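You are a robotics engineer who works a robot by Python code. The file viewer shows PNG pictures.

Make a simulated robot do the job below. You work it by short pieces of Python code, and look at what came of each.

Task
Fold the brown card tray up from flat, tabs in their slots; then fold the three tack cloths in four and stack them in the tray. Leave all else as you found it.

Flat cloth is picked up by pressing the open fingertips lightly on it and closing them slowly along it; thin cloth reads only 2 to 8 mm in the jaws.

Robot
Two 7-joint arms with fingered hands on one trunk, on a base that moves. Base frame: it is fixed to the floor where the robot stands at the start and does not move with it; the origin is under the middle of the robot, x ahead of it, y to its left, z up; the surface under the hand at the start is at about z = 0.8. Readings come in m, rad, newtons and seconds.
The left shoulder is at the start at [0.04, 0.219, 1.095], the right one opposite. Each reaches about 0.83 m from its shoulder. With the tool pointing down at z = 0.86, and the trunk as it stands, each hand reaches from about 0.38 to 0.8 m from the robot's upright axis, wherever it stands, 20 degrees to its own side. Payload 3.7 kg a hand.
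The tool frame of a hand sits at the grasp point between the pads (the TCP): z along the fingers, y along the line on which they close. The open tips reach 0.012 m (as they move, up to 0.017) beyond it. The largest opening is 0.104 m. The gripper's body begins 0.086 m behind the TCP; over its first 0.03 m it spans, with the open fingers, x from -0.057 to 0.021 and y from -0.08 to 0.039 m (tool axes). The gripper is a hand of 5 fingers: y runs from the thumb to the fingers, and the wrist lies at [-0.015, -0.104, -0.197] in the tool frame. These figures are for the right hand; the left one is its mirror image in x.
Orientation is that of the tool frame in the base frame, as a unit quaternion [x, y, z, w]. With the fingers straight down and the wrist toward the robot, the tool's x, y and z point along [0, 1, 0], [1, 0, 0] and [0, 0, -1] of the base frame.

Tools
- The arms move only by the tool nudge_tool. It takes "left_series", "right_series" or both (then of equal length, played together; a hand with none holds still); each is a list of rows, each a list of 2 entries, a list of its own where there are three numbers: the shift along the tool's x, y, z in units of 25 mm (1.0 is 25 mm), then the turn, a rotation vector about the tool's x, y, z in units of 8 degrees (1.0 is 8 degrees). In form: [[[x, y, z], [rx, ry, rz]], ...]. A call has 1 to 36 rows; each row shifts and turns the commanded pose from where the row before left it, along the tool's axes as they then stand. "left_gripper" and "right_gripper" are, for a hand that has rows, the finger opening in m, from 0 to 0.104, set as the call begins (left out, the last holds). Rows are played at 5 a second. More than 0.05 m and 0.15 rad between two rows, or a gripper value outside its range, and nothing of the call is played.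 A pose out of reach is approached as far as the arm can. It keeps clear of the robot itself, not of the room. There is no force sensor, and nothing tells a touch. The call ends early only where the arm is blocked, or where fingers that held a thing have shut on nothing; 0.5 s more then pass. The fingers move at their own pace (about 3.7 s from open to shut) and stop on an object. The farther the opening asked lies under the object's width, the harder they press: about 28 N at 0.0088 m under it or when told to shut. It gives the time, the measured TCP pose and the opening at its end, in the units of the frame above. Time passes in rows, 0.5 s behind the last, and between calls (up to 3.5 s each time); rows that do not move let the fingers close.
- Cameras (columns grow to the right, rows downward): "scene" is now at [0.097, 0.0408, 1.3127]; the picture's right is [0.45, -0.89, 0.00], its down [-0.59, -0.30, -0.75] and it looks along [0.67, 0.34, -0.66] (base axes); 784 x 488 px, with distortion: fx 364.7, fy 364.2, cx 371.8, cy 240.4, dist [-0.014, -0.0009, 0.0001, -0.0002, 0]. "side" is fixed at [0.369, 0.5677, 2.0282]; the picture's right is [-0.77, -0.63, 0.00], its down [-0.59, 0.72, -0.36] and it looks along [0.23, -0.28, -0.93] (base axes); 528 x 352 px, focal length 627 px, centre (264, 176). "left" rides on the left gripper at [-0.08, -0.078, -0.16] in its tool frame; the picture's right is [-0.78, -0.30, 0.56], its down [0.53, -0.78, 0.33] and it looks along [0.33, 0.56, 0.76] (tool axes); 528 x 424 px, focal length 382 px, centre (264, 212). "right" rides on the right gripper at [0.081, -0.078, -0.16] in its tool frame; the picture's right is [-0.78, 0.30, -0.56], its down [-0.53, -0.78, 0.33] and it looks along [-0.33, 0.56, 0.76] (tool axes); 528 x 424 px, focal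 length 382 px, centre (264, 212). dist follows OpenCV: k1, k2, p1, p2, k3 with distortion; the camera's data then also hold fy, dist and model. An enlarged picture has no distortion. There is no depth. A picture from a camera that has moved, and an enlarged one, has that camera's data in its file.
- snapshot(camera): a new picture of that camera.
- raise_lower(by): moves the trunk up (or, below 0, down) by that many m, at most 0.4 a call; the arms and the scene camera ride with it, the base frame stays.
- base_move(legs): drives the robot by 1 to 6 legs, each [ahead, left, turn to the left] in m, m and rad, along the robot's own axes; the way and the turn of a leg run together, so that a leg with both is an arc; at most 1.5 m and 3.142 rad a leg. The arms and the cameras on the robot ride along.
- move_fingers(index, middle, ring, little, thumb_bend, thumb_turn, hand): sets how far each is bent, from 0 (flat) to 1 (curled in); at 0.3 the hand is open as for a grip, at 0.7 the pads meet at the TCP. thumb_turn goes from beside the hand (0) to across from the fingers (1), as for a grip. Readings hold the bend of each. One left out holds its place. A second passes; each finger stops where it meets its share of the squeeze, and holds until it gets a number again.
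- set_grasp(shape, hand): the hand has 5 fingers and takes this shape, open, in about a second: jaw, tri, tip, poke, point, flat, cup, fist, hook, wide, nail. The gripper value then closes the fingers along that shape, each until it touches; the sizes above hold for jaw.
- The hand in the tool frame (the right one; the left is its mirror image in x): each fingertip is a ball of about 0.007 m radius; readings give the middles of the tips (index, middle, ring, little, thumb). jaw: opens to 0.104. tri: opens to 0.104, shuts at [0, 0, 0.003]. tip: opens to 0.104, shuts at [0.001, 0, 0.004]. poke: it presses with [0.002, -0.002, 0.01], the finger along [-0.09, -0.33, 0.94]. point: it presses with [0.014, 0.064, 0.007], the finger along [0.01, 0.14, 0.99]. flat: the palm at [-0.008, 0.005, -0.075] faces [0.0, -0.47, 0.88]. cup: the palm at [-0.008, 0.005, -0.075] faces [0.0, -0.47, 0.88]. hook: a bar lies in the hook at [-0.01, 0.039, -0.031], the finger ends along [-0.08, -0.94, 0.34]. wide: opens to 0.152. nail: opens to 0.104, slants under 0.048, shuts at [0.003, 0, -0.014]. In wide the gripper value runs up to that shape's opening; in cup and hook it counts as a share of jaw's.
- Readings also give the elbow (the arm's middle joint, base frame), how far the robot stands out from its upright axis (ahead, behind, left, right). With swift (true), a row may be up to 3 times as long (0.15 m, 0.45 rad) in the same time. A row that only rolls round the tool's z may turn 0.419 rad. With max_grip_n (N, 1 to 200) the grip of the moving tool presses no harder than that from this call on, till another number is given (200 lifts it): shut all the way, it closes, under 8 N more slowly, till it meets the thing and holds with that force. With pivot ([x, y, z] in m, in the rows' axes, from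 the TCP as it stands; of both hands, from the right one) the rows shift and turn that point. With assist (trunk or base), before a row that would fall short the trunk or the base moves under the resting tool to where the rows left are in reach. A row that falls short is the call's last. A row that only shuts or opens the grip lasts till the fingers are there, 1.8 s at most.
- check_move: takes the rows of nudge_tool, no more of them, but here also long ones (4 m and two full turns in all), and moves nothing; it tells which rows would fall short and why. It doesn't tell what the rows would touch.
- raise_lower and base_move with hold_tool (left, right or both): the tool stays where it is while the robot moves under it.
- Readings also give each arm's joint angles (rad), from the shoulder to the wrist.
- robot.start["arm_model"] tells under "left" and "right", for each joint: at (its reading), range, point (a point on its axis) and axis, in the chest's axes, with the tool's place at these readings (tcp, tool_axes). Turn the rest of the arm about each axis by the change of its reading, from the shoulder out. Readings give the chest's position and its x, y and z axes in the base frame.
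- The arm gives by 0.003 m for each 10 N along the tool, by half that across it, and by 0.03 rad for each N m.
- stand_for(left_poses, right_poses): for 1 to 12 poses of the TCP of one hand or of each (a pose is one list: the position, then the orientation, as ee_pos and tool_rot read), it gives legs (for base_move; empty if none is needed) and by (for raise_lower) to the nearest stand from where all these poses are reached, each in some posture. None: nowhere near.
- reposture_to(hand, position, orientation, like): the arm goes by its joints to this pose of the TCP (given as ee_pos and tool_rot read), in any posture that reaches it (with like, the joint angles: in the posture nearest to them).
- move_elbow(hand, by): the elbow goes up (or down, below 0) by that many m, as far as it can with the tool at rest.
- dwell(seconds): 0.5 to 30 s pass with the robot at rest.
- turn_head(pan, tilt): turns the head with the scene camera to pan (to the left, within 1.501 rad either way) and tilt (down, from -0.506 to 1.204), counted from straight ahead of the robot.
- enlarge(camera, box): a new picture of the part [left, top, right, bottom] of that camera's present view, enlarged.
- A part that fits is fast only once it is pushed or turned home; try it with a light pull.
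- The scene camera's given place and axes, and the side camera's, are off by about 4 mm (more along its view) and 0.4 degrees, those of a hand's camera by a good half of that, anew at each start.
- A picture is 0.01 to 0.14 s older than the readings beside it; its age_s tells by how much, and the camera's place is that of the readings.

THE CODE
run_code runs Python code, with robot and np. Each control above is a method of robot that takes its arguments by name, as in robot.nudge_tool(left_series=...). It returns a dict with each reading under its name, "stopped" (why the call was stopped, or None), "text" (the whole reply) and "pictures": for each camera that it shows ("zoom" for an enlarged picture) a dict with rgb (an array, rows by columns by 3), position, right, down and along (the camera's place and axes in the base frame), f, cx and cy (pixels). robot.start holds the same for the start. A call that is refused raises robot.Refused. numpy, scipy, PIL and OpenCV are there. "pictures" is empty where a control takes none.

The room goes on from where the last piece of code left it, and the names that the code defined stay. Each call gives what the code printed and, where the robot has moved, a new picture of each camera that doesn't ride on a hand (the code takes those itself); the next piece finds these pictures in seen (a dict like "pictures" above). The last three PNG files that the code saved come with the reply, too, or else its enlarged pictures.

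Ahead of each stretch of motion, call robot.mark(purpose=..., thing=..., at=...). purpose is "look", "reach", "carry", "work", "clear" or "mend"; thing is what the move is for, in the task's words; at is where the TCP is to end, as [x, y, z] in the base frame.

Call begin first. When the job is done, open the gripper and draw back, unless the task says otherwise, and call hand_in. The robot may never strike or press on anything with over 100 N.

Request:
begin()

```text
The code runs in /workdir/runs/start0.
t: 0.0
left_ee_pos: [0.3319, 0.3777, 0.912]
left_tool_rot: [0.71, 0.705, -0.003, 0.0]
left_finger_gap: 0.1037
left_shape: jaw
left_bend: [0.3, 0.3, 0.3, 0.3, 0.3, 0.97]
left_fingertips: [[-0.0058, 0.0574, 0.0025], [0.0111, 0.0593, 0.0039], [0.0276, 0.0607, 0.0001], [0.0427, 0.0574, -0.0193], [-0.0002, -0.0595, 0.0018]]
left_joint angles: [-0.192, 0.956, 0.665, 2.412, 1.119, -1.695, 0.384]
left_elbow: [0.0231, 0.486, 0.922]
right_ee_pos: [0.4254, 0.0401, 1.0228]
right_tool_rot: [0.71, 0.704, 0.0, -0.003]
right_finger_gap: 0.1037
right_shape: jaw
right_bend: [0.3, 0.3, 0.3, 0.3, 0.3, 0.97]
right_fingertips: [[0.0059, 0.0578, 0.0027], [-0.0108, 0.0587, 0.0039], [-0.0282, 0.0598, 0.0001], [-0.0426, 0.0573, -0.0193], [0.0001, -0.059, 0.002]]
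right_joint angles: [1.89, 0.22, -1.466, 1.887, 1.279, -1.696, 1.642]
right_elbow: [0.3372, -0.2689, 1.1951]
trunk travel left (down, up): [-0.332, 0.139]
robot x, y, heading: [0.0026, 0.001, -0.003]
stands out: [0.5, 0.38, 0.56, 0.32]
chest position: [0.0009, 0.0019, 1.0943]
chest axes: [[1.0, 0.0, -0.0008], [0.0, 1.0, -0.0018], [0.0008, 0.0018, 1.0]]
head pan, tilt: [0.468, 0.721]
at 0 s; pictures: scene, side
```

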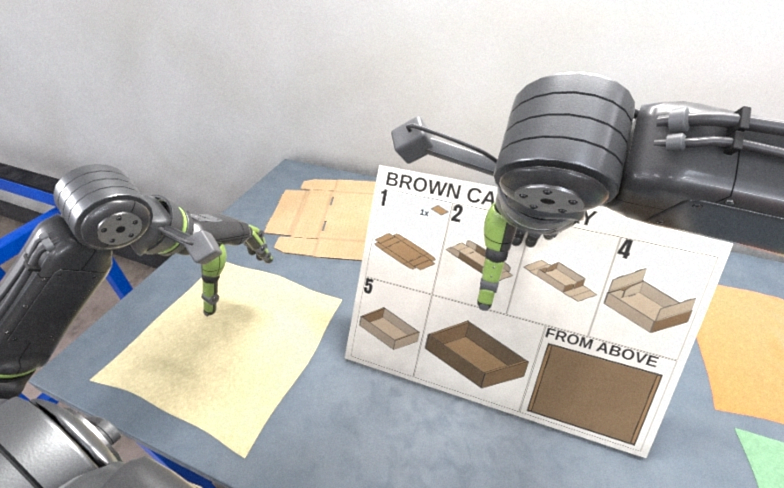

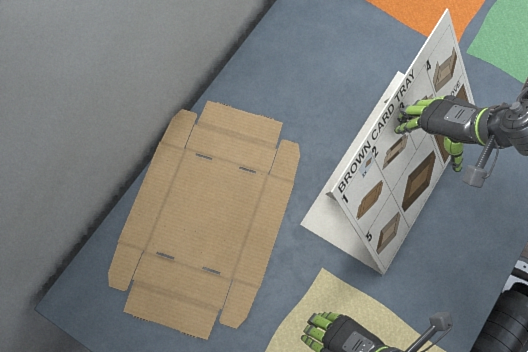

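```python
import numpy as np, cv2, json
from PIL import Image
print(robot.start.keys())
print(robot.start['arm_model'])
for k,v in robot.start['pictures'].items():
    print(k,{a:b for a,b in v.items() if a!='rgb'})
r=robot.enlarge(camera='scene',box=[340,150,740,470]); Image.fromarray(r['pictures']['zoom']['rgb']).save('a.png'); print(r['text'])
r=robot.enlarge(camera='side',box=[90,85,320,350]); Image.fromarray(r['pictures']['zoom']['rgb']).save('b.png'); print(r['text'])
print({a:b for a,b in r['pictures']['zoom'].items() if a!='rgb'}, r['pictures']['zoom']['rgb'].shape)
```

```text
dict_keys(['stopped', 'text', 't', 'left_ee_pos', 'left_tool_rot', 'left_finger_gap', 'left_shape', 'left_bend', 'left_fingertips', 'left_joint angles', 'left_elbow', 'right_ee_pos', 'right_tool_rot', 'right_finger_gap', 'right_shape', 'right_bend', 'right_fingertips', 'right_joint angles', 'right_elbow', 'trunk travel left (down, up)', 'robot x, y, heading', 'stands out', 'chest position', 'chest axes', 'head pan, tilt', 'pictures', 'arm_model'])
{'left': {'at': [-0.19181, 0.95696, 0.66567, 2.41292, 1.11806, -1.69419, 0.38362], 'range': [[-1.15192, 2.96706], [-0.40143, 2.56563], [-2.56563, 2.56563], [0.03491, 2.51327], [-2.86234, 2.86234], [-2.00713, 2.00713], [-3.00197, 3.00197]], 'point': [[0.0391, 0.1486, 0.0009], [0.0391, 0.2171, 0.001], [0.0287, 0.295, -0.0527], [0.0218, 0.4839, -0.1709], [0.0951, 0.465, -0.1122], [0.2264, 0.3905, 0.0176], [0.2595, 0.3902, -0.0264]], 'axis': [[0.0, -1.0, -0.0018], [0.9818, 0.0003, -0.1899], [0.1094, -0.8185, 0.564], [0.4843, -0.4516, -0.7493], [-0.6596, 0.3742, -0.6518], [-0.305, -0.9259, -0.2229], [-0.6006, 0.0054, 0.7996]], 'slides': [False, False, False, False, False, False, False], 'tcp': [0.3305, 0.3744, -0.1798], 'tool_axes': [[0.0062, 1.0, -0.0021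], [1.0, -0.0062, -0.0016], [-0.0016, -0.0021, -1.0]]}, 'right': {'at': [1.89054, 0.22044, -1.46573, 1.88618, 1.27863, -1.69576, 1.64166], 'range': [[-1.15192, 2.96706], [-0.40143, 2.56563], [-2.56563, 2.56563], [0.03491, 2.51327], [-2.86234, 2.86234], [-2.00713, 2.00713], [-3.00197, 3.00197]], 'point': [[0.0391, -0.1526, 0.0003], [0.0391, -0.2211, 0.0002], [0.1273, -0.242, 0.0294], [0.3364, -0.2713, 0.101], [0.3436, -0.1766, 0.1141], [0.3192, 0.0205, 0.1272], [0.3522, 0.0206, 0.0833]], 'axis': [[0.0, -1.0, -0.0018], [0.315, 0.0017, -0.9491], [0.9261, -0.2192, 0.307], [-0.335, -0.104, 0.9364], [-0.1225, 0.9903, 0.0661], [0.7981, 0.0587, 0.5997], [0.6006, 0.0018, -0.7995]], 'slides': [False, False, False, False, False, False, False], 'tcp': [0.4235, 0.0364, -0.07], 'tool_axes': [[0.0086, 0.9999, 0.0088], [1.0, -0.0086, -0.0015], [-0.0014, 0.0088, -1.0]]}}
scene {'position': array([0.097 , 0.0408, 1.3127]), 'right': array([ 0.4507, -0.8927,  0.0013]), 'down': array([-0.5894, -0.2986, -0.7506]), 'along': array([ 0.6704,  0.3376, -0.6607]), 'f': 364.7, 'cx': 371.8, 'cy': 240.4, 'fy': 364.2, 'dist': array([-0.014 , -0.0009,  0.0001, -0.0002,  0.    ]), 'model': 'radial', 'age_s': 0.036}
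right {'position': array([0.3475, 0.1194, 1.1839]), 'right': array([ 0.2896, -0.782 ,  0.5519]), 'down': array([-0.7823, -0.5256, -0.3343]), 'along': array([ 0.5515, -0.3349, -0.764 ]), 'f': 381.5, 'cx': 264.0, 'cy': 212.0, 'age_s': 0.037}
left {'position': array([0.2532, 0.2987, 1.0725]), 'right': array([-0.3023, -0.7768, -0.5524]), 'down': array([-0.7736,  0.5385, -0.3341]), 'along': array([ 0.557 ,  0.3264, -0.7637]), 'f': 381.5, 'cx': 264.0, 'cy': 212.0, 'age_s': 0.028}
side {'position': array([0.369 , 0.5677, 2.0282]), 'right': array([-0.7731, -0.6342,  0.    ]), 'down': array([-0.5921,  0.7218, -0.3585]), 'along': array([ 0.2274, -0.2771, -0.9335]), 'f': 627.4, 'cx': 264.0, 'cy': 176.0, 'age_s': 0.042}
1.49 times; it has an f, cx and cy of its own
1.33 times; it has an f, cx and cy of its own
{'position': array([0.369 , 0.5677, 2.0282]), 'right': array([-0.7731, -0.6342,  0.    ]), 'down': array([-0.5921,  0.7218, -0.3585]), 'along': array([ 0.2274, -0.2771, -0.9335]), 'f': 833.4, 'cx': 342.4, 'cy': 120.9, 'age_s': 0.042} (352, 528, 3)
at 0 s; pictures: a.png, b.png
```

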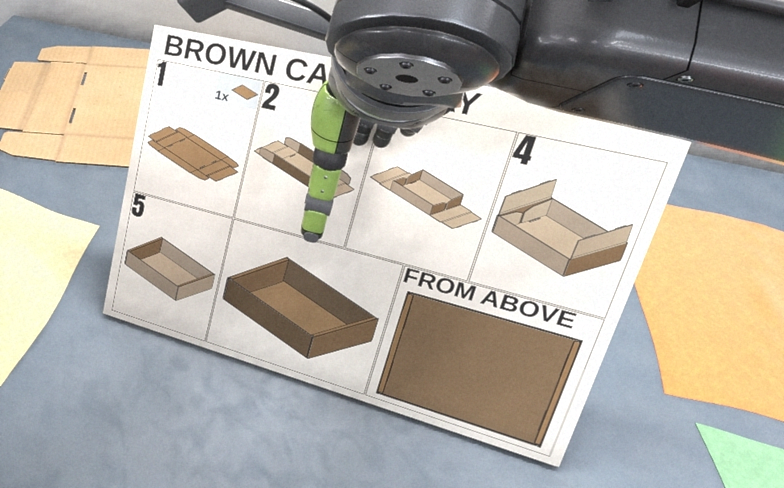

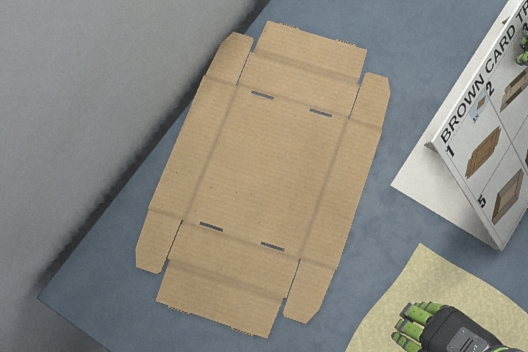

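```python
def zoom(cam,box,name):
    r=robot.enlarge(camera=cam,box=box); p=r['pictures']['zoom']; Image.fromarray(p['rgb']).save(name); return p
p1=zoom('scene',[360,190,530,350],'a.png')
p2=zoom('scene',[510,225,710,350],'b.png')
p3=zoom('scene',[350,285,540,400],'c.png')
```

```text
at 0 s; pictures: a.png, b.png, c.png
```

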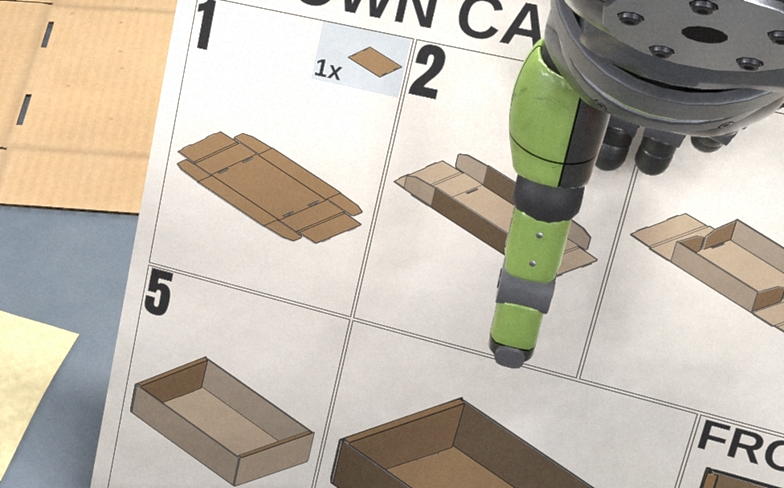

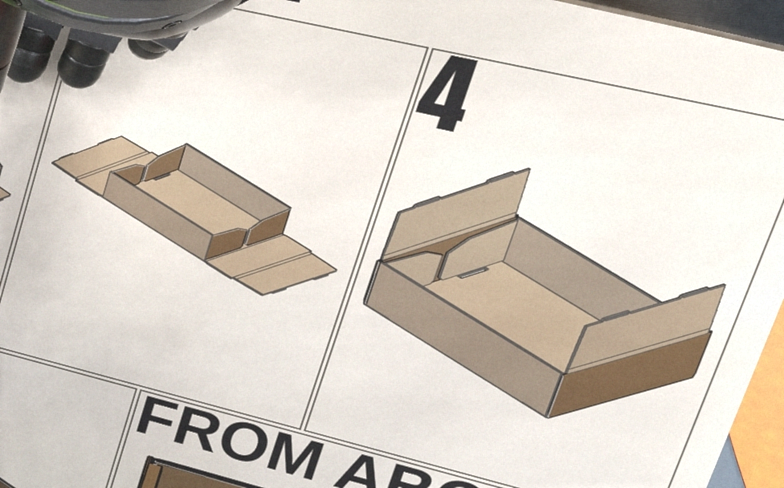

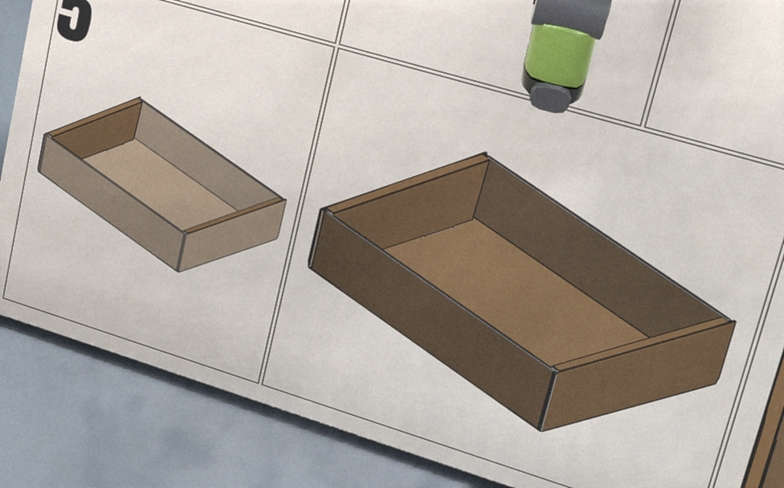

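```python
q1=zoom('side',[160,90,310,190],'a.png')
q2=zoom('side',[100,240,255,345],'b.png')
a=robot.snapshot(camera='left')['pictures']['left']['rgb']; b=robot.snapshot(camera='right')['pictures']['right']['rgb']
Image.fromarray(np.hstack([a,b])).save('c.png')
```

```text
at 0 s; pictures: a.png, b.png, c.png
```

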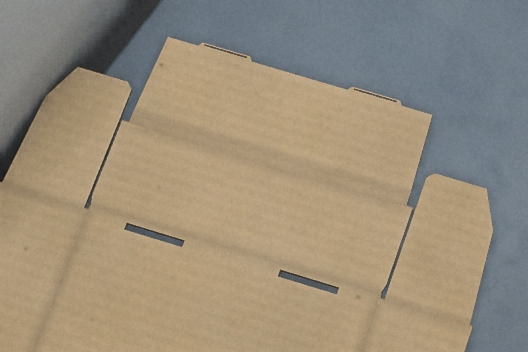

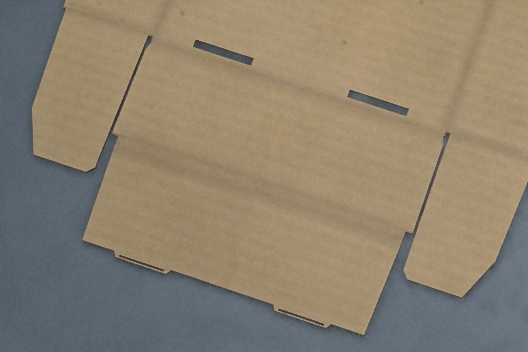

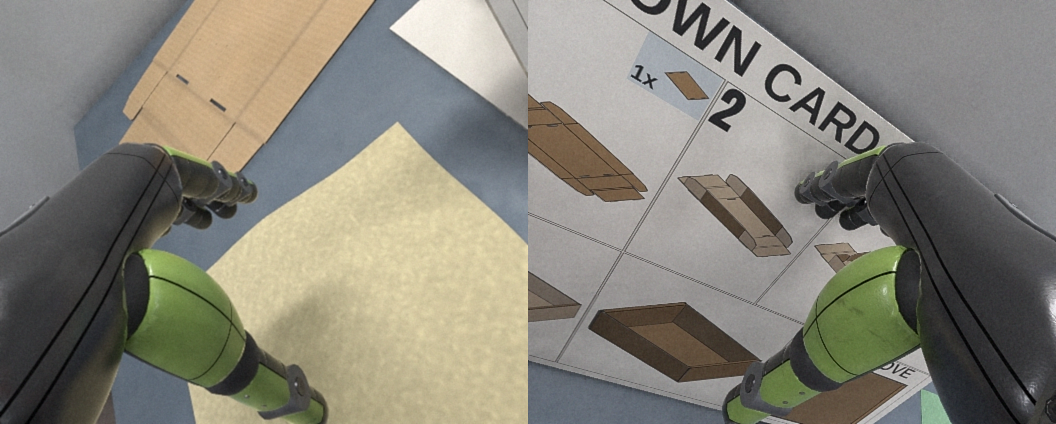

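```python
from scipy.spatial.transform import Rotation as Rot
def ray(p,u,v):
    if 'dist' in p and p.get('dist') is not None:
        K=np.array([[p['f'],0,p['cx']],[0,p.get('fy',p['f']),p['cy']],[0,0,1.]])
        x,y=cv2.undistortPoints(np.array([[[u,v]]],float),K,np.array(p['dist'],float))[0,0]
    else:
        x=(u-p['cx'])/p['f']; y=(v-p['cy'])/p['f']
    d=np.array(p['along'])+x*np.array(p['right'])+y*np.array(p['down'])
    return np.array(p['position']),d/np.linalg.norm(d)
def onz(p,u,v,z=0.8):
    o,d=ray(p,u,v); return o+d*(z-o[2])/d[2]
def proj(p,P):
    P=np.atleast_2d(P)-np.array(p['position'])
    x=P@np.array(p['right']);y=P@np.array(p['down']);z=P@np.array(p['along'])
    x=x/z;y=y/z
    if p.get('dist') is not None:
        k1,k2,a,b,k3=p['dist']; r2=x*x+y*y; s=1+k1*r2+k2*r2*r2+k3*r2**3
        x,y=x*s+2*a*x*y+b*(r2+2*x*x), y*s+a*(r2+2*y*y)+2*b*x*y
    return np.stack([p['cx']+p['f']*x,p['cy']+p.get('fy',p['f'])*y],1)
def tri(*obs):
    A=np.zeros((3,3));b=np.zeros(3);R=[]
    for p,u,v in obs:
        o,d=ray(p,u,v);M=np.eye(3)-np.outer(d,d);A+=M;b+=M@o;R.append((o,M))
    X=np.linalg.solve(A,b)
    return X,[round(float(np.linalg.norm(M@(X-o))),4) for o,M in R]
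def topview(p,x0,x1,y0,y1,z=0.8,res=0.001,grid=0.05):
    # image up = +x, image left = +y
    H=int(round((x1-x0)/res));W=int(round((y1-y0)/res))
    xs=x1-(np.arange(H)+.5)*res; ys=y1-(np.arange(W)+.5)*res
    X,Y=np.meshgrid(xs,ys,indexing='ij')
    P=np.stack([X.ravel(),Y.ravel(),np.full(X.size,z)],1)
    uv=proj(p,P).astype(np.float32)-0.5
    front=((P-np.array(p['position']))@np.array(p['along']))>0.02
    uv[~front]=-100
    im=cv2.remap(np.ascontiguousarray(p['rgb']),uv[:,0].reshape(H,W),uv[:,1].reshape(H,W),cv2.INTER_CUBIC)
    if grid:
        ov=im.copy()
        for x in np.arange(np.ceil(x0/grid)*grid,x1,grid):
            r=int((x1-x)/res);cv2.line(ov,(0,r),(W,r),(255,0,0),1)
        for y in np.arange(np.ceil(y0/grid)*grid,y1,grid):
            c=int((y1-y)/res);cv2.line(ov,(c,0),(c,H),(255,0,0),1)
        im=cv2.addWeighted(im,0.75,ov,0.25,0)
        for x in np.arange(np.ceil(x0/grid)*grid,x1,grid):
            r=int((x1-x)/res);cv2.putText(im,'%.2f'%x,(0,r-2),0,0.38,(255,255,0),1)
        for y in np.arange(np.ceil(y0/grid)*grid,y1,grid):
            c=int((y1-y)/res);cv2.putText(im,'%.2f'%y,(c+1,10),0,0.38,(255,255,0),1)
    return im
def save(im,n): Image.fromarray(im).save(n)
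np.set_printoptions(precision=4,suppress=True,linewidth=160)
S0=robot.start['pictures']
save(topview(S0['side'],0.15,1.15,-0.4,0.8,res=0.0013,grid=0.1),'a.png')
save(topview(S0['scene'],0.15,1.15,-0.4,0.8,res=0.0013,grid=0.1),'b.png')
print(tri((S0['side'],323.5,268),(S0['scene'],341,299)))
print(tri((S0['side'],35,309),(S0['scene'],286,159)))
print('board',tri((S0['side'],383,274),(S0['scene'],345,359)), tri((S0['side'],329,194),(S0['scene'],379,165)),tri((S0['side'],448,9),(S0['scene'],733,243)))
```

```text
(array([0.4518, 0.2801, 0.7985]), [0.0014, 0.0014])
(array([0.8426, 0.6997, 0.7844]), [0.0004, 0.0004])
board (array([0.3529, 0.2144, 0.7955]), [0.002, 0.002]) (array([0.5037, 0.2353, 1.0559]), [0.0007, 0.0007]) (array([ 0.5543, -0.1938,  1.0447]), [0.0059, 0.0059])
at 0 s; pictures: a.png, b.png
```

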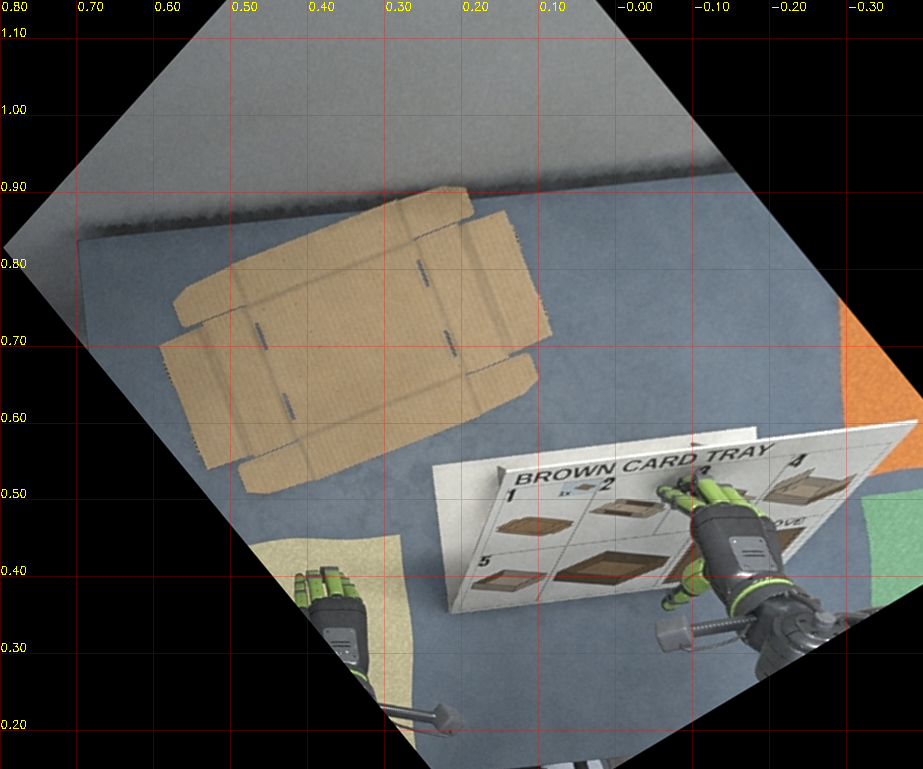

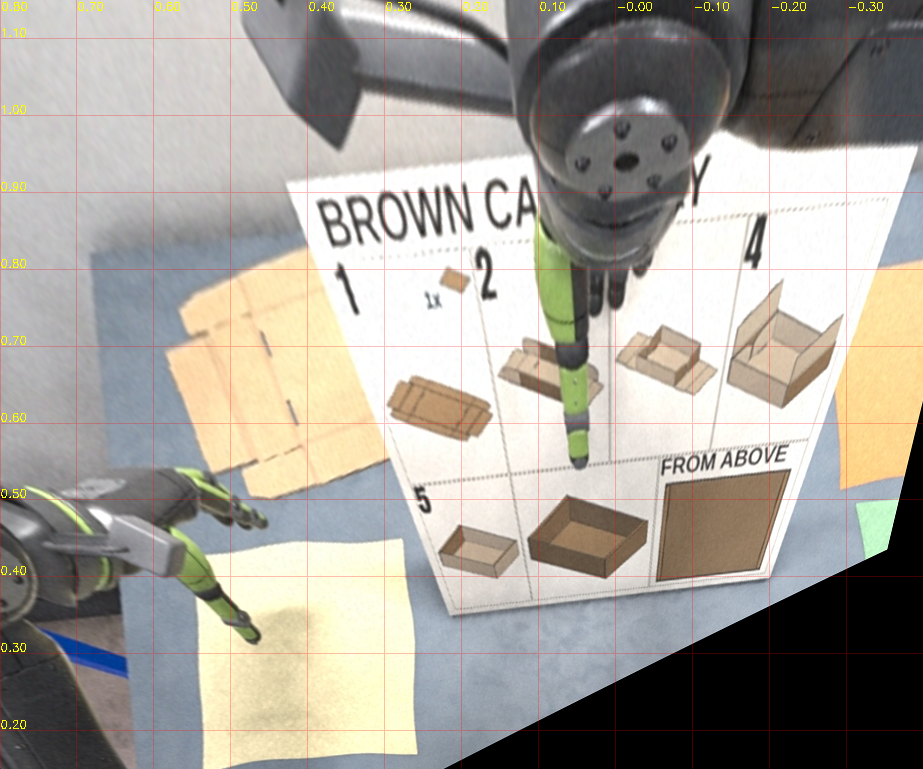

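```python
robot.mark(purpose='look',thing='tack cloths',at=[0.4254,0.0401,1.0228])
r=robot.turn_head(pan=-0.75,tilt=0.85)
print(r['text'])
P_r=r['pictures']['scene'] if 'scene' in r['pictures'] else robot.snapshot(camera='scene')['pictures']['scene']
save(topview(P_r,0.0,1.1,-1.0,0.3,res=0.0014,grid=0.1),'a.png')
```

```text
t: 1.8
left_ee_pos: [0.3322, 0.3773, 0.9117]
left_tool_rot: [0.71, 0.705, -0.004, 0.001]
left_finger_gap: 0.1037
left_shape: jaw
left_bend: [0.3, 0.3, 0.3, 0.3, 0.3, 0.97]
left_fingertips: [[-0.0058, 0.0574, 0.0025], [0.0111, 0.0593, 0.0039], [0.0276, 0.0607, 0.0001], [0.0427, 0.0574, -0.0193], [-0.0002, -0.0595, 0.0018]]
left_joint angles: [-0.19, 0.958, 0.663, 2.412, 1.119, -1.693, 0.386]
left_elbow: [0.0229, 0.4859, 0.9231]
right_ee_pos: [0.4255, 0.04, 1.023]
right_tool_rot: [0.71, 0.704, 0.0, -0.003]
right_finger_gap: 0.1037
right_shape: jaw
right_bend: [0.3, 0.3, 0.3, 0.3, 0.3, 0.97]
right_fingertips: [[0.0059, 0.0578, 0.0027], [-0.0108, 0.0587, 0.0039], [-0.0282, 0.0598, 0.0001], [-0.0426, 0.0573, -0.0193], [0.0001, -0.059, 0.002]]
right_joint angles: [1.89, 0.22, -1.466, 1.885, 1.279, -1.696, 1.641]
right_elbow: [0.3371, -0.269, 1.1959]
trunk travel left (down, up): [-0.332, 0.139]
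robot x, y, heading: [0.0026, 0.001, -0.003]
stands out: [0.5, 0.38, 0.56, 0.32]
chest position: [0.0009, 0.0018, 1.0943]
chest axes: [[1.0, 0.0, -0.0008], [0.0, 1.0, -0.0018], [0.0008, 0.0018, 1.0]]
head pan, tilt: [-0.749, 0.848]
at 2 s; pictures: scene, side, a.png
```

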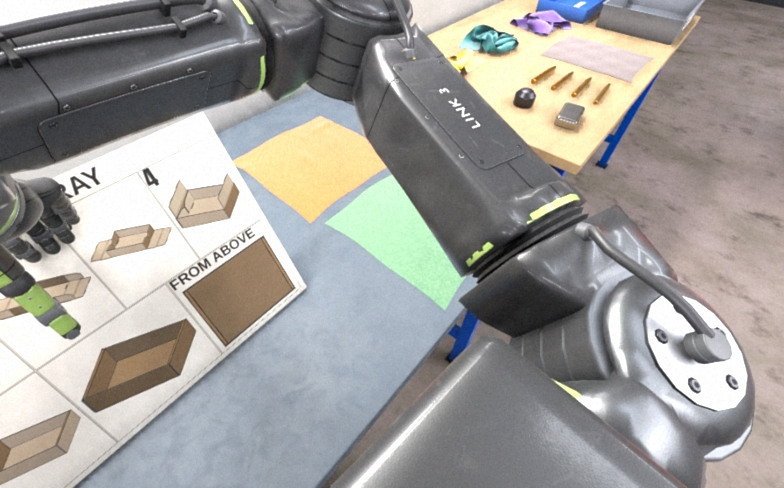

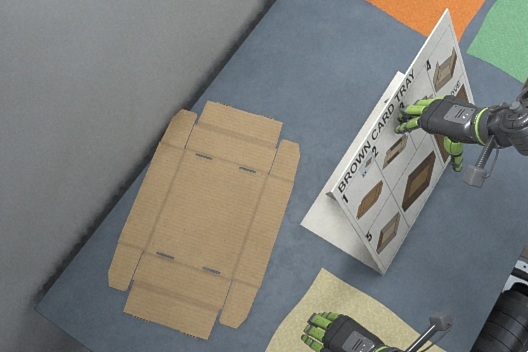

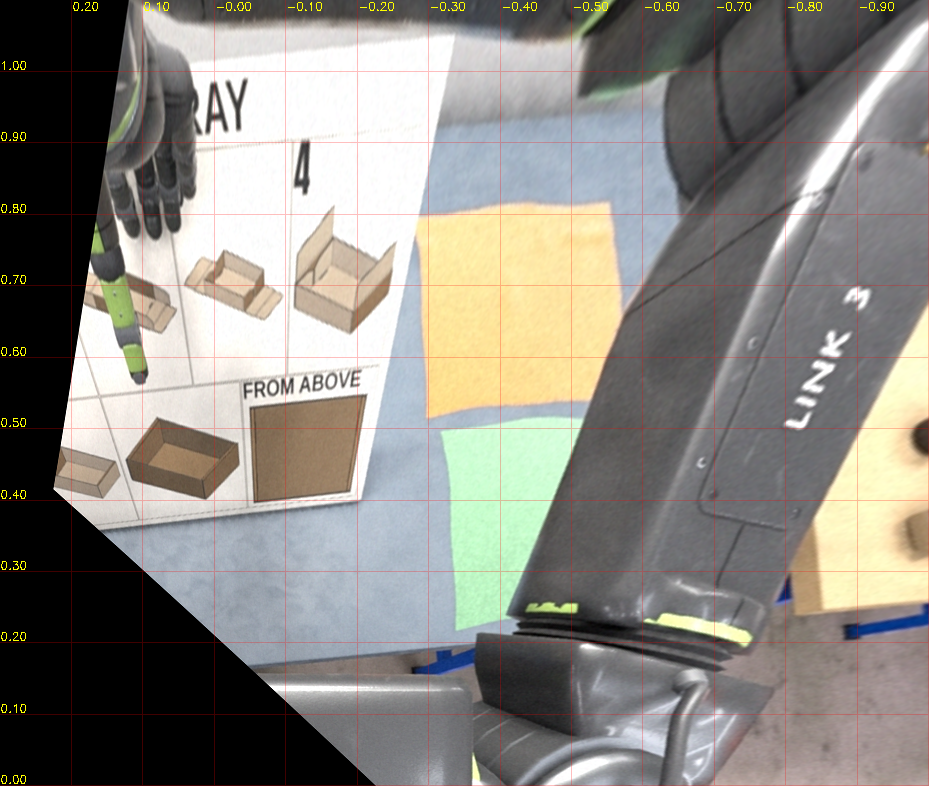

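```python
zoom('scene',[420,0,720,180],'a.png')
robot.mark(purpose='look',thing='brown card tray',at=[0.3322,0.3773,0.9117])
r=robot.turn_head(pan=1.15,tilt=0.7)
P_l=r['pictures']['scene']
save(topview(P_l,-0.5,1.1,0.2,1.8,res=0.002,grid=0.1),'b.png')
```

```text
Traceback (most recent call last):
  File "code6", line 4, in <module>
    P_l=r['pictures']['scene']
        ~~~~~~~~~~~~~^^^^^^^^^
KeyError: 'scene'
at 4 s; pictures: scene, side, a.png
```

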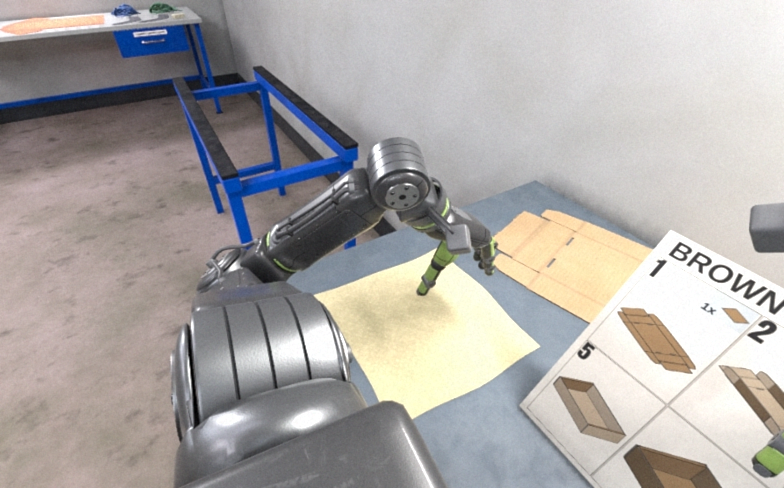

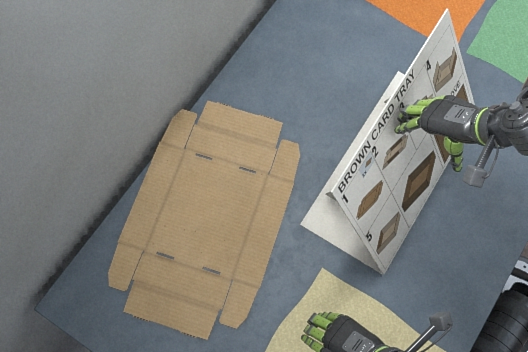

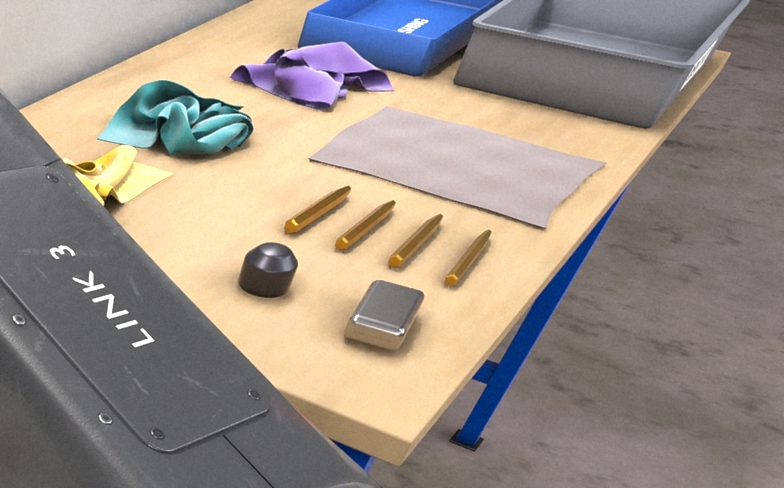

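```python
P_l=seen['scene']
print({a:b for a,b in P_l.items() if a!='rgb'})
save(topview(P_l,-0.5,1.1,0.2,1.8,res=0.002,grid=0.1),'a.png')
for u,v in [(353,247),(221,212),(281,195),(240,256)]: print('floor',onz(P_l,u,v,0))
for z in (0.7,0.75,0.8): print(z,[onz(P_l,u,v,z) for u,v in [(350,150),(230,178),(178,80),(258,68)]])
# mosaic of the blank from the side camera
def sidemosaic(x0,x1,y0,y1,z,res,boxes,cam='side'):
    acc=None;w=None
    for b in boxes:
        p=robot.enlarge(camera=cam,box=b)['pictures']['zoom']
        im=topview(p,x0,x1,y0,y1,z,res,0).astype(float)
        q=dict(p);m=np.zeros_like(p['rgb']);m[3:-3,3:-3]=255;q['rgb']=m
        mk=(topview(q,x0,x1,y0,y1,z,res,0)[...,:1]>250).astype(float)
        acc=im*mk if acc is None else acc+im*mk; w=mk if w is None else w+mk
    return (acc/np.maximum(w,1)).clip(0,255).astype('uint8')
def addgrid(im,x0,x1,y0,y1,res,grid=0.05):
    H,W=im.shape[:2];ov=im.copy()
    xs=np.arange(np.ceil(x0/grid)*grid,x1,grid);ys=np.arange(np.ceil(y0/grid)*grid,y1,grid)
    for x in xs: r=int((x1-x)/res);cv2.line(ov,(0,r),(W,r),(255,0,0),1)
    for y in ys: c=int((y1-y)/res);cv2.line(ov,(c,0),(c,H),(255,0,0),1)
    im=cv2.addWeighted(im,0.8,ov,0.2,0)
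    for x in xs: r=int((x1-x)/res);cv2.putText(im,'%.2f'%x,(0,r-2),0,0.38,(255,255,0),1)
    for y in ys: c=int((y1-y)/res);cv2.putText(im,'%.2f'%y,(c+1,10),0,0.38,(255,255,0),1)
    return im
boxes=[[u,v,u+132,v+88] for u in (90,190) for v in (85,145,205,262)]
M=sidemosaic(0.47,0.95,0.05,0.65,0.8,0.0005,boxes)
save(addgrid(M,0.47,0.95,0.05,0.65,0.0005),'b.png')
```

```text
{'position': array([0.0561, 0.0808, 1.3143]), 'right': array([ 0.9126, -0.409 ,  0.0001]), 'down': array([-0.2645, -0.5904, -0.7625]), 'along': array([ 0.3119,  0.6958, -0.647 ]), 'f': 364.7, 'cx': 371.8, 'cy': 240.4, 'fy': 364.2, 'dist': array([-0.014 , -0.0009,  0.0001, -0.0002,  0.    ]), 'model': 'radial', 'age_s': 0.039}
floor [0.5733 1.4853 0.    ]
floor [-0.046   2.1201  0.    ]
floor [0.3359 2.1561 0.    ]
floor [-0.0015  1.6634  0.    ]
0.7 [array([0.4898, 1.2447, 0.7   ]), array([0.0581, 1.2195, 0.7   ]), array([-0.0612,  2.4205,  0.7   ]), array([0.3837, 2.4671, 0.7   ])]
0.75 [array([0.4545, 1.15  , 0.75  ]), array([0.0579, 1.1268, 0.75  ]), array([-0.0517,  2.23  ,  0.75  ]), array([0.357 , 2.2729, 0.75  ])]
0.8 [array([0.4192, 1.0553, 0.8   ]), array([0.0578, 1.0341, 0.8   ]), array([-0.0421,  2.0396,  0.8   ]), array([0.3304, 2.0787, 0.8   ])]
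at 4 s; pictures: a.png, b.png
```

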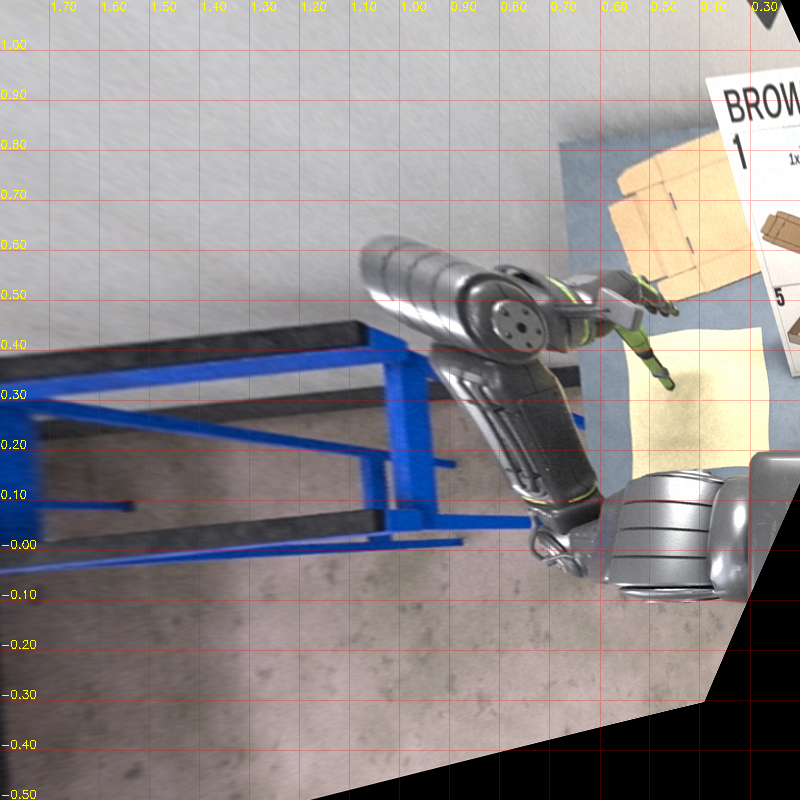

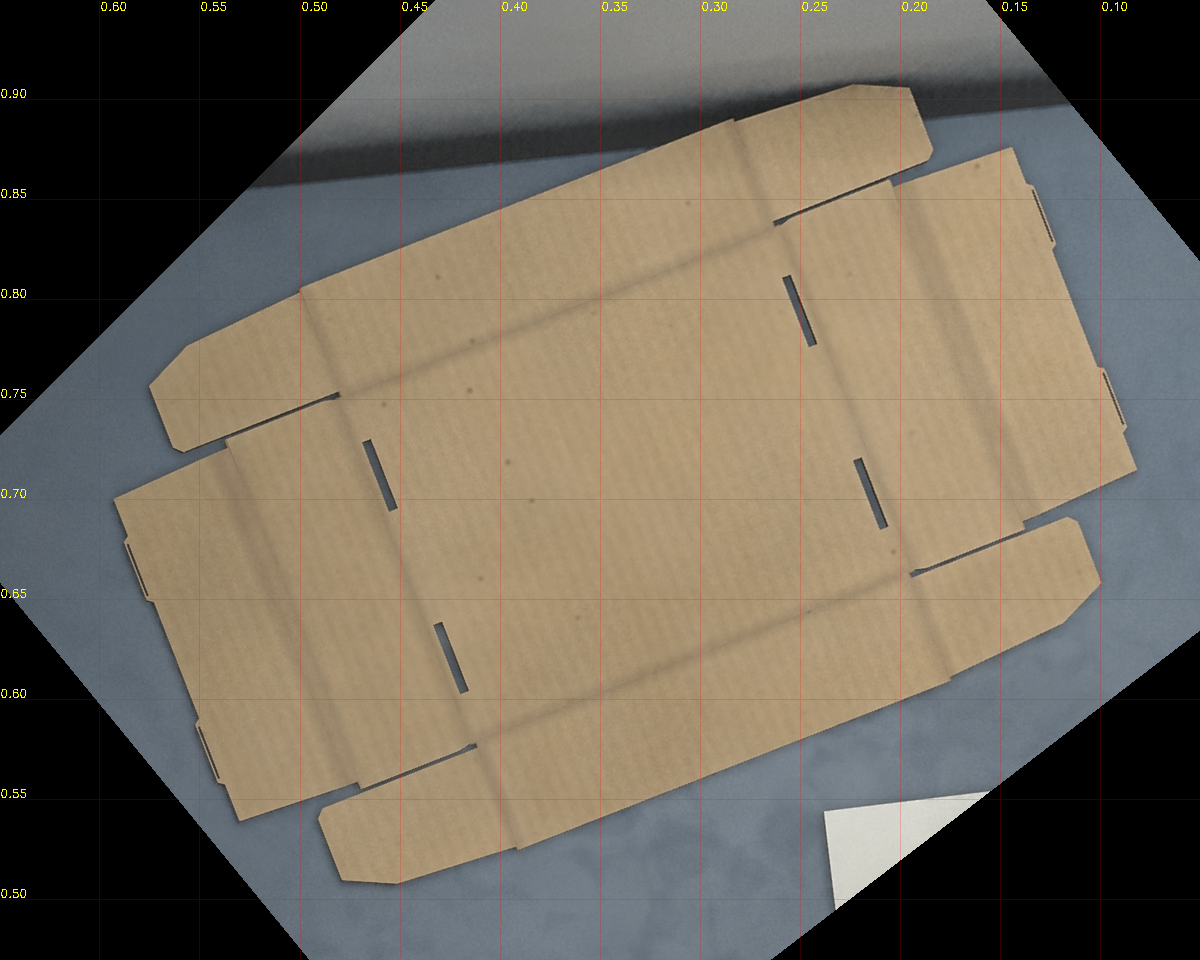

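```python
z1=zoom('scene',[480,195,610,325],'a.png')
z2=zoom('left',[110,40,280,180],'b.png')
z3=zoom('left',[220,0,420,160],'c.png')
for u,v in [(388,233),(300,141),(240,83)]: print('wall foot',onz(P_l,u,v,0))
```

```text
wall foot [0.8008 1.5161 0.    ]
wall foot [0.6683 2.8913 0.    ]
wall foot [0.4533 4.6587 0.    ]
at 4 s; pictures: a.png, b.png, c.png
```

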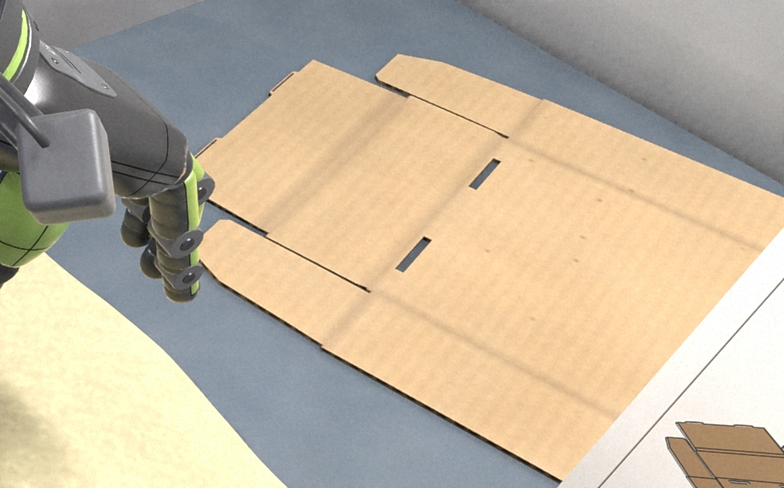

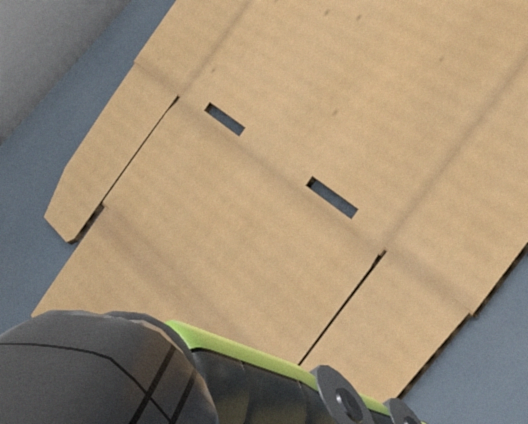

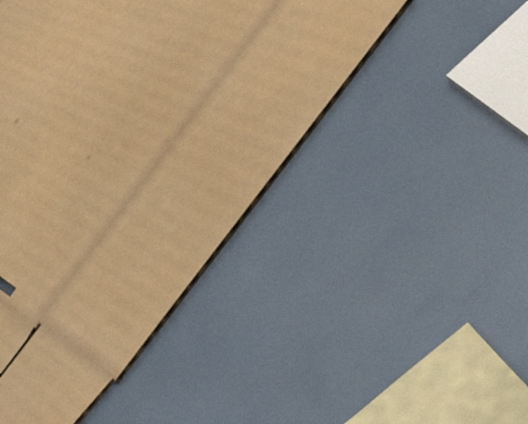

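```python
side=S0['side']
def mos(c,r,x1=0.95,y1=0.65,res=0.0005):
    u,v=proj(side,[x1-r*res,y1-c*res,0.8])[0]; return (side,u,v)
pts={'nearnotch':[mos(518,849),(z1,321,345),(z2,471,316)],
'D':[mos(476,746),(z1,369,290),(z2,383,252)],
'A':[mos(340,396),(z1,508,137),(z2,178,97)],
'farnotch':[mos(301,289),(z1,541,99),(z2,134,62)],
'fareartip':[mos(150,386),(z1,398,54),(z2,44,217)],
'farear2':[mos(185,452),(z1,377,77),(z2,71,241)],
'stripfar':[mos(226,440),(z1,408,96),(z2,103,205)],
'innerfar':[mos(114,498),(z1,314,60)],
'nearear_in':[mos(323,808),(z1,222,220)],
'stripnear':[mos(361,790),(z1,267,233)],
'slot1':[mos(371,439),(z1,497,159),(z2,211,102)],
'slot2':[mos(460,694),(z1,397,268),(z2,354,218)],
'foot':[mos(824,812),(z3,447,75)]}
for k,o in pts.items():
    print(k,tri(*o), tri(o[0],o[1])[0][2], tri(o[0],o[-1])[0][2])
```

```text
nearnotch (array([0.525 , 0.3909, 0.7944]), [0.0014, 0.0037, 0.0023]) 0.7924342673313793 0.7953055055824463
D (array([0.5768, 0.4117, 0.795 ]), [0.0011, 0.004, 0.0031]) 0.7918010838410082 0.7970684024753193
A (array([0.7525, 0.4791, 0.795 ]), [0.0012, 0.0054, 0.0048]) 0.7890561038171562 0.7986878329851069
farnotch (array([0.8056, 0.4991, 0.7945]), [0.0018, 0.007, 0.0056]) 0.7873538353052771 0.7986608393096619
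fareartip (array([0.7577, 0.5747, 0.7943]), [0.0011, 0.0057, 0.005]) 0.7878231651775238 0.798636085515538
farear2 (array([0.7234, 0.5582, 0.796 ]), [0.0018, 0.0054, 0.0039]) 0.7907337150934152 0.7995767439941391
stripfar (array([0.7304, 0.537 , 0.7935]), [0.0015, 0.0059, 0.0047]) 0.7874832873158585 0.7974844040021626
innerfar (array([0.703 , 0.5946, 0.7878]), [0.0018, 0.0018]) 0.7877638487664934 0.7877638487664934
nearear_in (array([0.5445, 0.4906, 0.7898]), [0.004, 0.004]) 0.789775385020453 0.789775385020453
stripnear (array([0.5549, 0.4701, 0.7934]), [0.0015, 0.0015]) 0.7934408855944333 0.7934408855944333
slot1 (array([0.7301, 0.4642, 0.7952]), [0.0018, 0.0065, 0.0052]) 0.7901049395554657 0.797655684326803
slot2 (array([0.6035, 0.4187, 0.7942]), [0.0009, 0.0038, 0.0037]) 0.7909803867750926 0.7959610765083817
foot (array([0.5448, 0.2346, 0.7961]), [0.0024, 0.0024]) 0.7961298818073334 0.7961298818073334
at 4 s; pictures: none, as the robot has not moved
```

```python
def ori(yaw=0,pitch=0,roll=0):
    # yaw: heading of tool y (deg); pitch>0: fingers (tool z) tip forward along heading; roll about heading axis
    R0=np.array([[0,1,0],[1,0,0],[0,0,-1.]]).T
    return (Rot.from_euler('z',yaw,degrees=True)*Rot.from_euler('x',roll,degrees=True)*Rot.from_euler('y',-pitch,degrees=True)).as_matrix()@R0
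def pose(p,R): return [float(a) for a in p]+[float(a) for a in Rot.from_matrix(R).as_quat()]
c=np.array([0.708,0.337,0.81]);U=np.array([0.363,-0.932,0]);V=np.array([0.932,0.363,0])
for nm,L,Rr in [('left end',[pose(c,ori(-69)),pose(c-0.2*U,ori(-69))],[pose(c-0.15*V,ori(0)),pose(c+0.1*V,ori(0))]),
                ('front',[pose(c+0.1*V,ori(21)),pose(c,ori(21))],[pose(c-0.15*V,ori(21,30))]),
                ('far',[pose(c+0.22*U,ori(-69)),pose(c,ori(-69))],[pose(c+0.22*U,ori(-69))])]:
    try:
        r=robot.stand_for(left_poses=L,right_poses=Rr); print(nm,r['text'])
    except Exception as e: print(nm,e)
zoom('right',[240,110,420,260],'a.png')
zoom('left',[200,300,360,424],'b.png')
zoom('scene',[395,225,515,305],'c.png')
```

```text
left end legs: None
by: None
front legs: [[0.15, 0.075, 0.0]]
by: 0.0
far legs: None
by: None
at 4 s; pictures: scene, side, a.png, b.png, c.png
```

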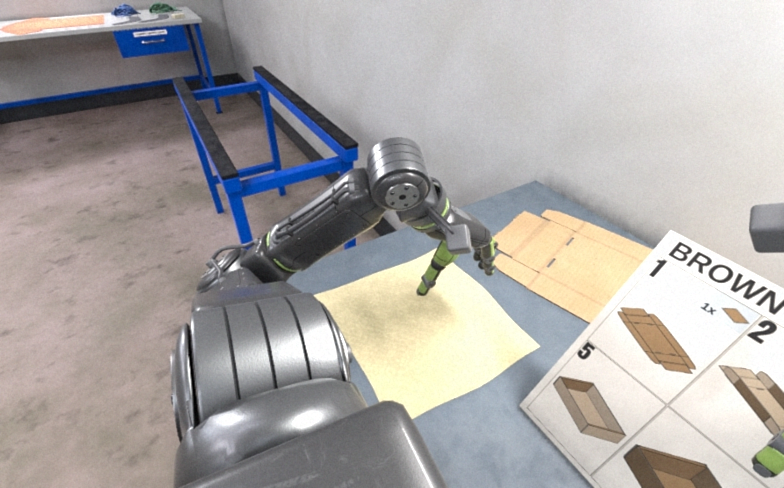

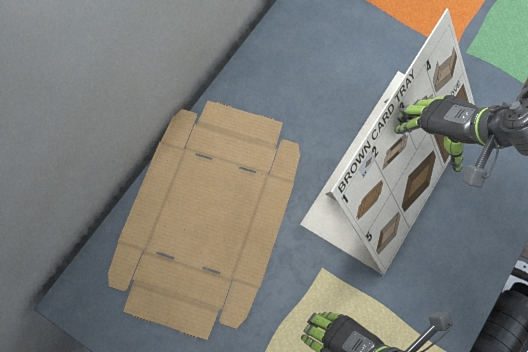

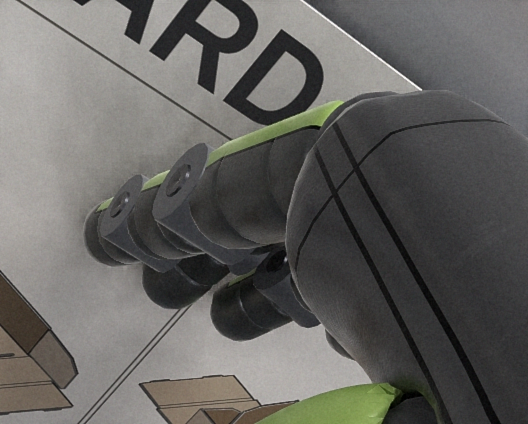

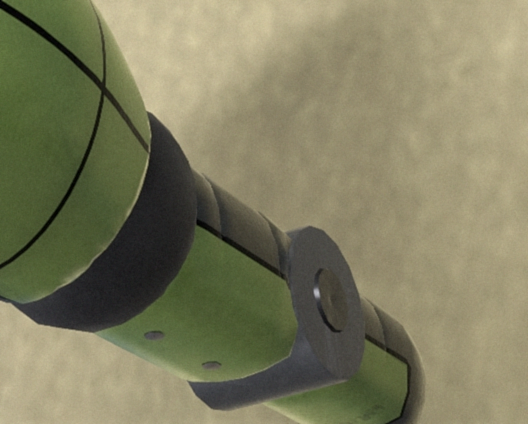

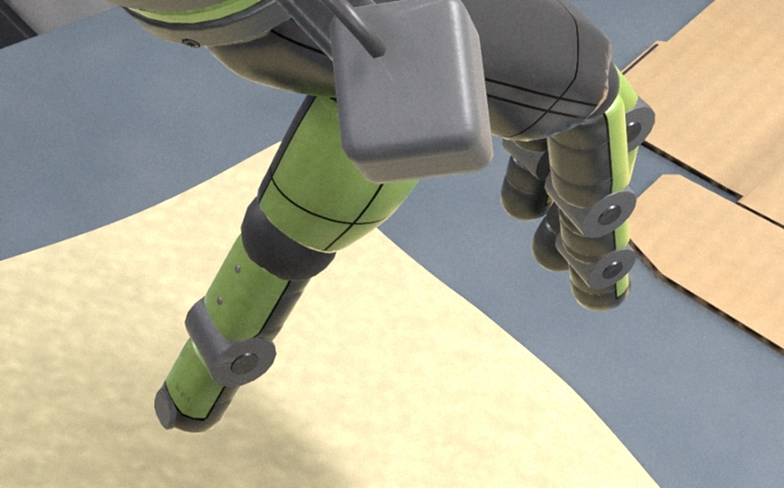

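```python
from scipy.optimize import least_squares
AM=robot.start['arm_model']
def rotm(a,t):
    K=np.array([[0,-a[2],a[1]],[a[2],0,-a[0]],[-a[1],a[0],0]]); return np.eye(3)+np.sin(t)*K+(1-np.cos(t))*K@K
_M={h:dict(at=np.array(AM[h]['at']),ax=np.array(AM[h]['axis'])/np.linalg.norm(AM[h]['axis'],axis=1)[:,None],pt=np.array(AM[h]['point']),tcp=np.array(AM[h]['tcp']),R=Rot.from_matrix(np.array(AM[h]['tool_axes']).T).as_matrix(),rng=np.array(AM[h]['range'])) for h in AM}
def fk(h,q,jac=False):
    m=_M[h];R=np.eye(3);t=np.zeros(3);P=[];A=[]
    for i in range(7):
        P.append(R@m['pt'][i]+t);A.append(R@m['ax'][i])
        Ri=rotm(m['ax'][i],q[i]-m['at'][i]); t=t+R@(m['pt'][i]-Ri@m['pt'][i]); R=R@Ri
    p=R@m['tcp']+t;Rt=R@m['R']
    if jac:
        J=np.array([np.r_[np.cross(A[i],p-P[i]),A[i]] for i in range(7)]).T
        return p,Rt,np.array(P),J
    return p,Rt,np.array(P)
def ik(h,p,R,q0,it=80,qref=None,kn=0.0):
    q=np.array(q0,float);lo,hi=_M[h]['rng'].T
    for k in range(it):
        pp,RR,P,J=fk(h,q,True)
        e=np.r_[p-pp,0.3*Rot.from_matrix(R@RR.T).as_rotvec()];J=J*np.array([1,1,1,.3,.3,.3])[:,None]
        if np.linalg.norm(e)<1e-4 and (qref is None or k>30): break
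        Jp=J.T@np.linalg.inv(J@J.T+1e-4*np.eye(6));dq=Jp@e
        if qref is not None and k<30: dq+=kn*(np.eye(7)-np.linalg.pinv(J)@J)@(qref-q)
        dq*=min(1,0.3/max(np.abs(dq).max(),1e-9))
        q=np.clip(q+dq,lo+0.02,hi-0.02)
    return q,np.linalg.norm(e)
def swivel(h,p,R,seeds=25,rs=0):
    rng=np.random.default_rng(rs);lo,hi=_M[h]['rng'].T;out=[]
    for s in range(seeds):
        q,e=ik(h,p,R,lo+(hi-lo)*(0.15+0.7*rng.random(7)))
        if e<5e-4: out.append((q,fk(h,q)[2][3],np.minimum(q-lo,hi-q).min()))
    return out
for h in ('left','right'):
    p,R,P=fk(h,np.zeros(7));print(h,p,'\n',R,'\n',P)
    # wrist centre in tool frame
    print(R.T@(P[5]-p), np.linalg.norm(P[5]-P[3]),np.linalg.norm(P[3]-P[1]))
for h,p,R in [('left',[0.45,0.2,0.81-1.2],ori(0)),('right',[0.55,0.1,0.81-1.2],ori(90))]:
    for q,e,m in sorted(swivel(h,np.array(p),R),key=lambda a:a[1][2]): print(h,q.round(2),e.round(3),round(m,2))
```

```text
left [ 0.0046  0.2036 -0.8295] 
 [[-0.0001  0.7991 -0.6012]
 [ 1.      0.0011  0.0014]
 [ 0.0018 -0.6012 -0.7991]] 
 [[ 0.0391  0.1486  0.0009]
 [ 0.0391  0.2171  0.001 ]
 [ 0.0392  0.2173 -0.0942]
 [ 0.0594  0.2178 -0.3162]
 [ 0.0395  0.2179 -0.4099]
 [ 0.0397  0.2182 -0.609 ]
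 [ 0.0398  0.2183 -0.6641]]
[ 0.015  -0.1045 -0.1973] 0.2934554435168599 0.31785478795807354
right [ 0.0044 -0.2045 -0.8303] 
 [[-0.0001  0.7991 -0.6012]
 [ 1.      0.0012  0.0015]
 [ 0.002  -0.6011 -0.7991]] 
 [[ 0.0391 -0.1526  0.0003]
 [ 0.0391 -0.2211  0.0002]
 [ 0.0392 -0.221  -0.0951]
 [ 0.0593 -0.2206 -0.3171]
 [ 0.0394 -0.2204 -0.4109]
 [ 0.0395 -0.22   -0.6099]
 [ 0.0395 -0.2199 -0.6648]]
[-0.015  -0.1044 -0.1972] 0.2934831061546715 0.3179114859069252
left [ 0.06 -0.05  0.03  2.01 -0.03 -1.42 -0.05] [ 0.079  0.201 -0.314] 0.35
left [ 0.07  0.11 -0.09  2.01  0.05 -1.42  0.13] [ 0.08   0.251 -0.312] 0.51
left [ 0.06 -0.12  0.08  2.01 -0.06 -1.42 -0.12] [ 0.08   0.181 -0.312] 0.28
left [ 0.07 -0.16  0.11  2.01 -0.07 -1.41 -0.16] [ 0.081  0.17  -0.311] 0.24
left [ 0.11 -0.38  0.28  2.01 -0.17 -1.38 -0.41] [ 0.092  0.105 -0.292] 0.02
left [ 0.4   0.77 -0.79  2.01 -2.82  1.27 -2.23] [ 0.145  0.428 -0.212] 0.04
left [ 0.59  0.87 -1.04  2.01  0.36 -1.21  1.09] [ 0.168  0.448 -0.175] 0.51
left [ 0.79  0.92 -1.3   2.01 -2.75  1.15 -1.91] [ 0.19   0.458 -0.141] 0.11
left [ 0.83  0.93 -1.35  2.01  0.39 -1.14  1.26] [ 0.194  0.459 -0.135] 0.51
left [ 0.88  0.93 -1.41  2.01 -2.74  1.13 -1.85] [ 0.199  0.46  -0.127] 0.12
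left [ 1.33  0.9  -1.98  2.01  0.42 -1.01  1.61] [ 0.244  0.454 -0.056] 0.51
left [ 1.72  0.68 -2.51  2.01  0.37 -0.87  2.03] [0.293 0.407 0.023] 0.06
right [ 0.97 -0.3  -0.34  0.51  0.73 -1.27 -1.26] [ 0.299 -0.122 -0.154] 0.11
right [ 0.98 -0.28 -0.43  0.51  0.82 -1.25 -1.25] [ 0.301 -0.127 -0.153] 0.13
right [ 0.99 -0.26 -0.51  0.51  0.9  -1.23 -1.23] [ 0.303 -0.131 -0.152] 0.15
right [ 1.03 -0.2  -0.78  0.51  1.16 -1.17 -1.19] [ 0.311 -0.143 -0.145] 0.2
right [ 1.05 -0.19 -0.86  0.51  1.24 -1.15 -1.18] [ 0.313 -0.147 -0.142] 0.21
right [ 1.26 -0.13 -1.72  0.51 -1.    0.92  1.93] [ 0.335 -0.161 -0.099] 0.27
right [ 1.43 -0.24 -2.55  0.51  0.02  0.81  1.67] [ 0.34  -0.135 -0.058] 0.02
right [ 1.43 -0.24 -2.55  0.51  0.02  0.81  1.67] [ 0.34  -0.135 -0.058] 0.02
at 4 s; pictures: none, as the robot has not moved
```

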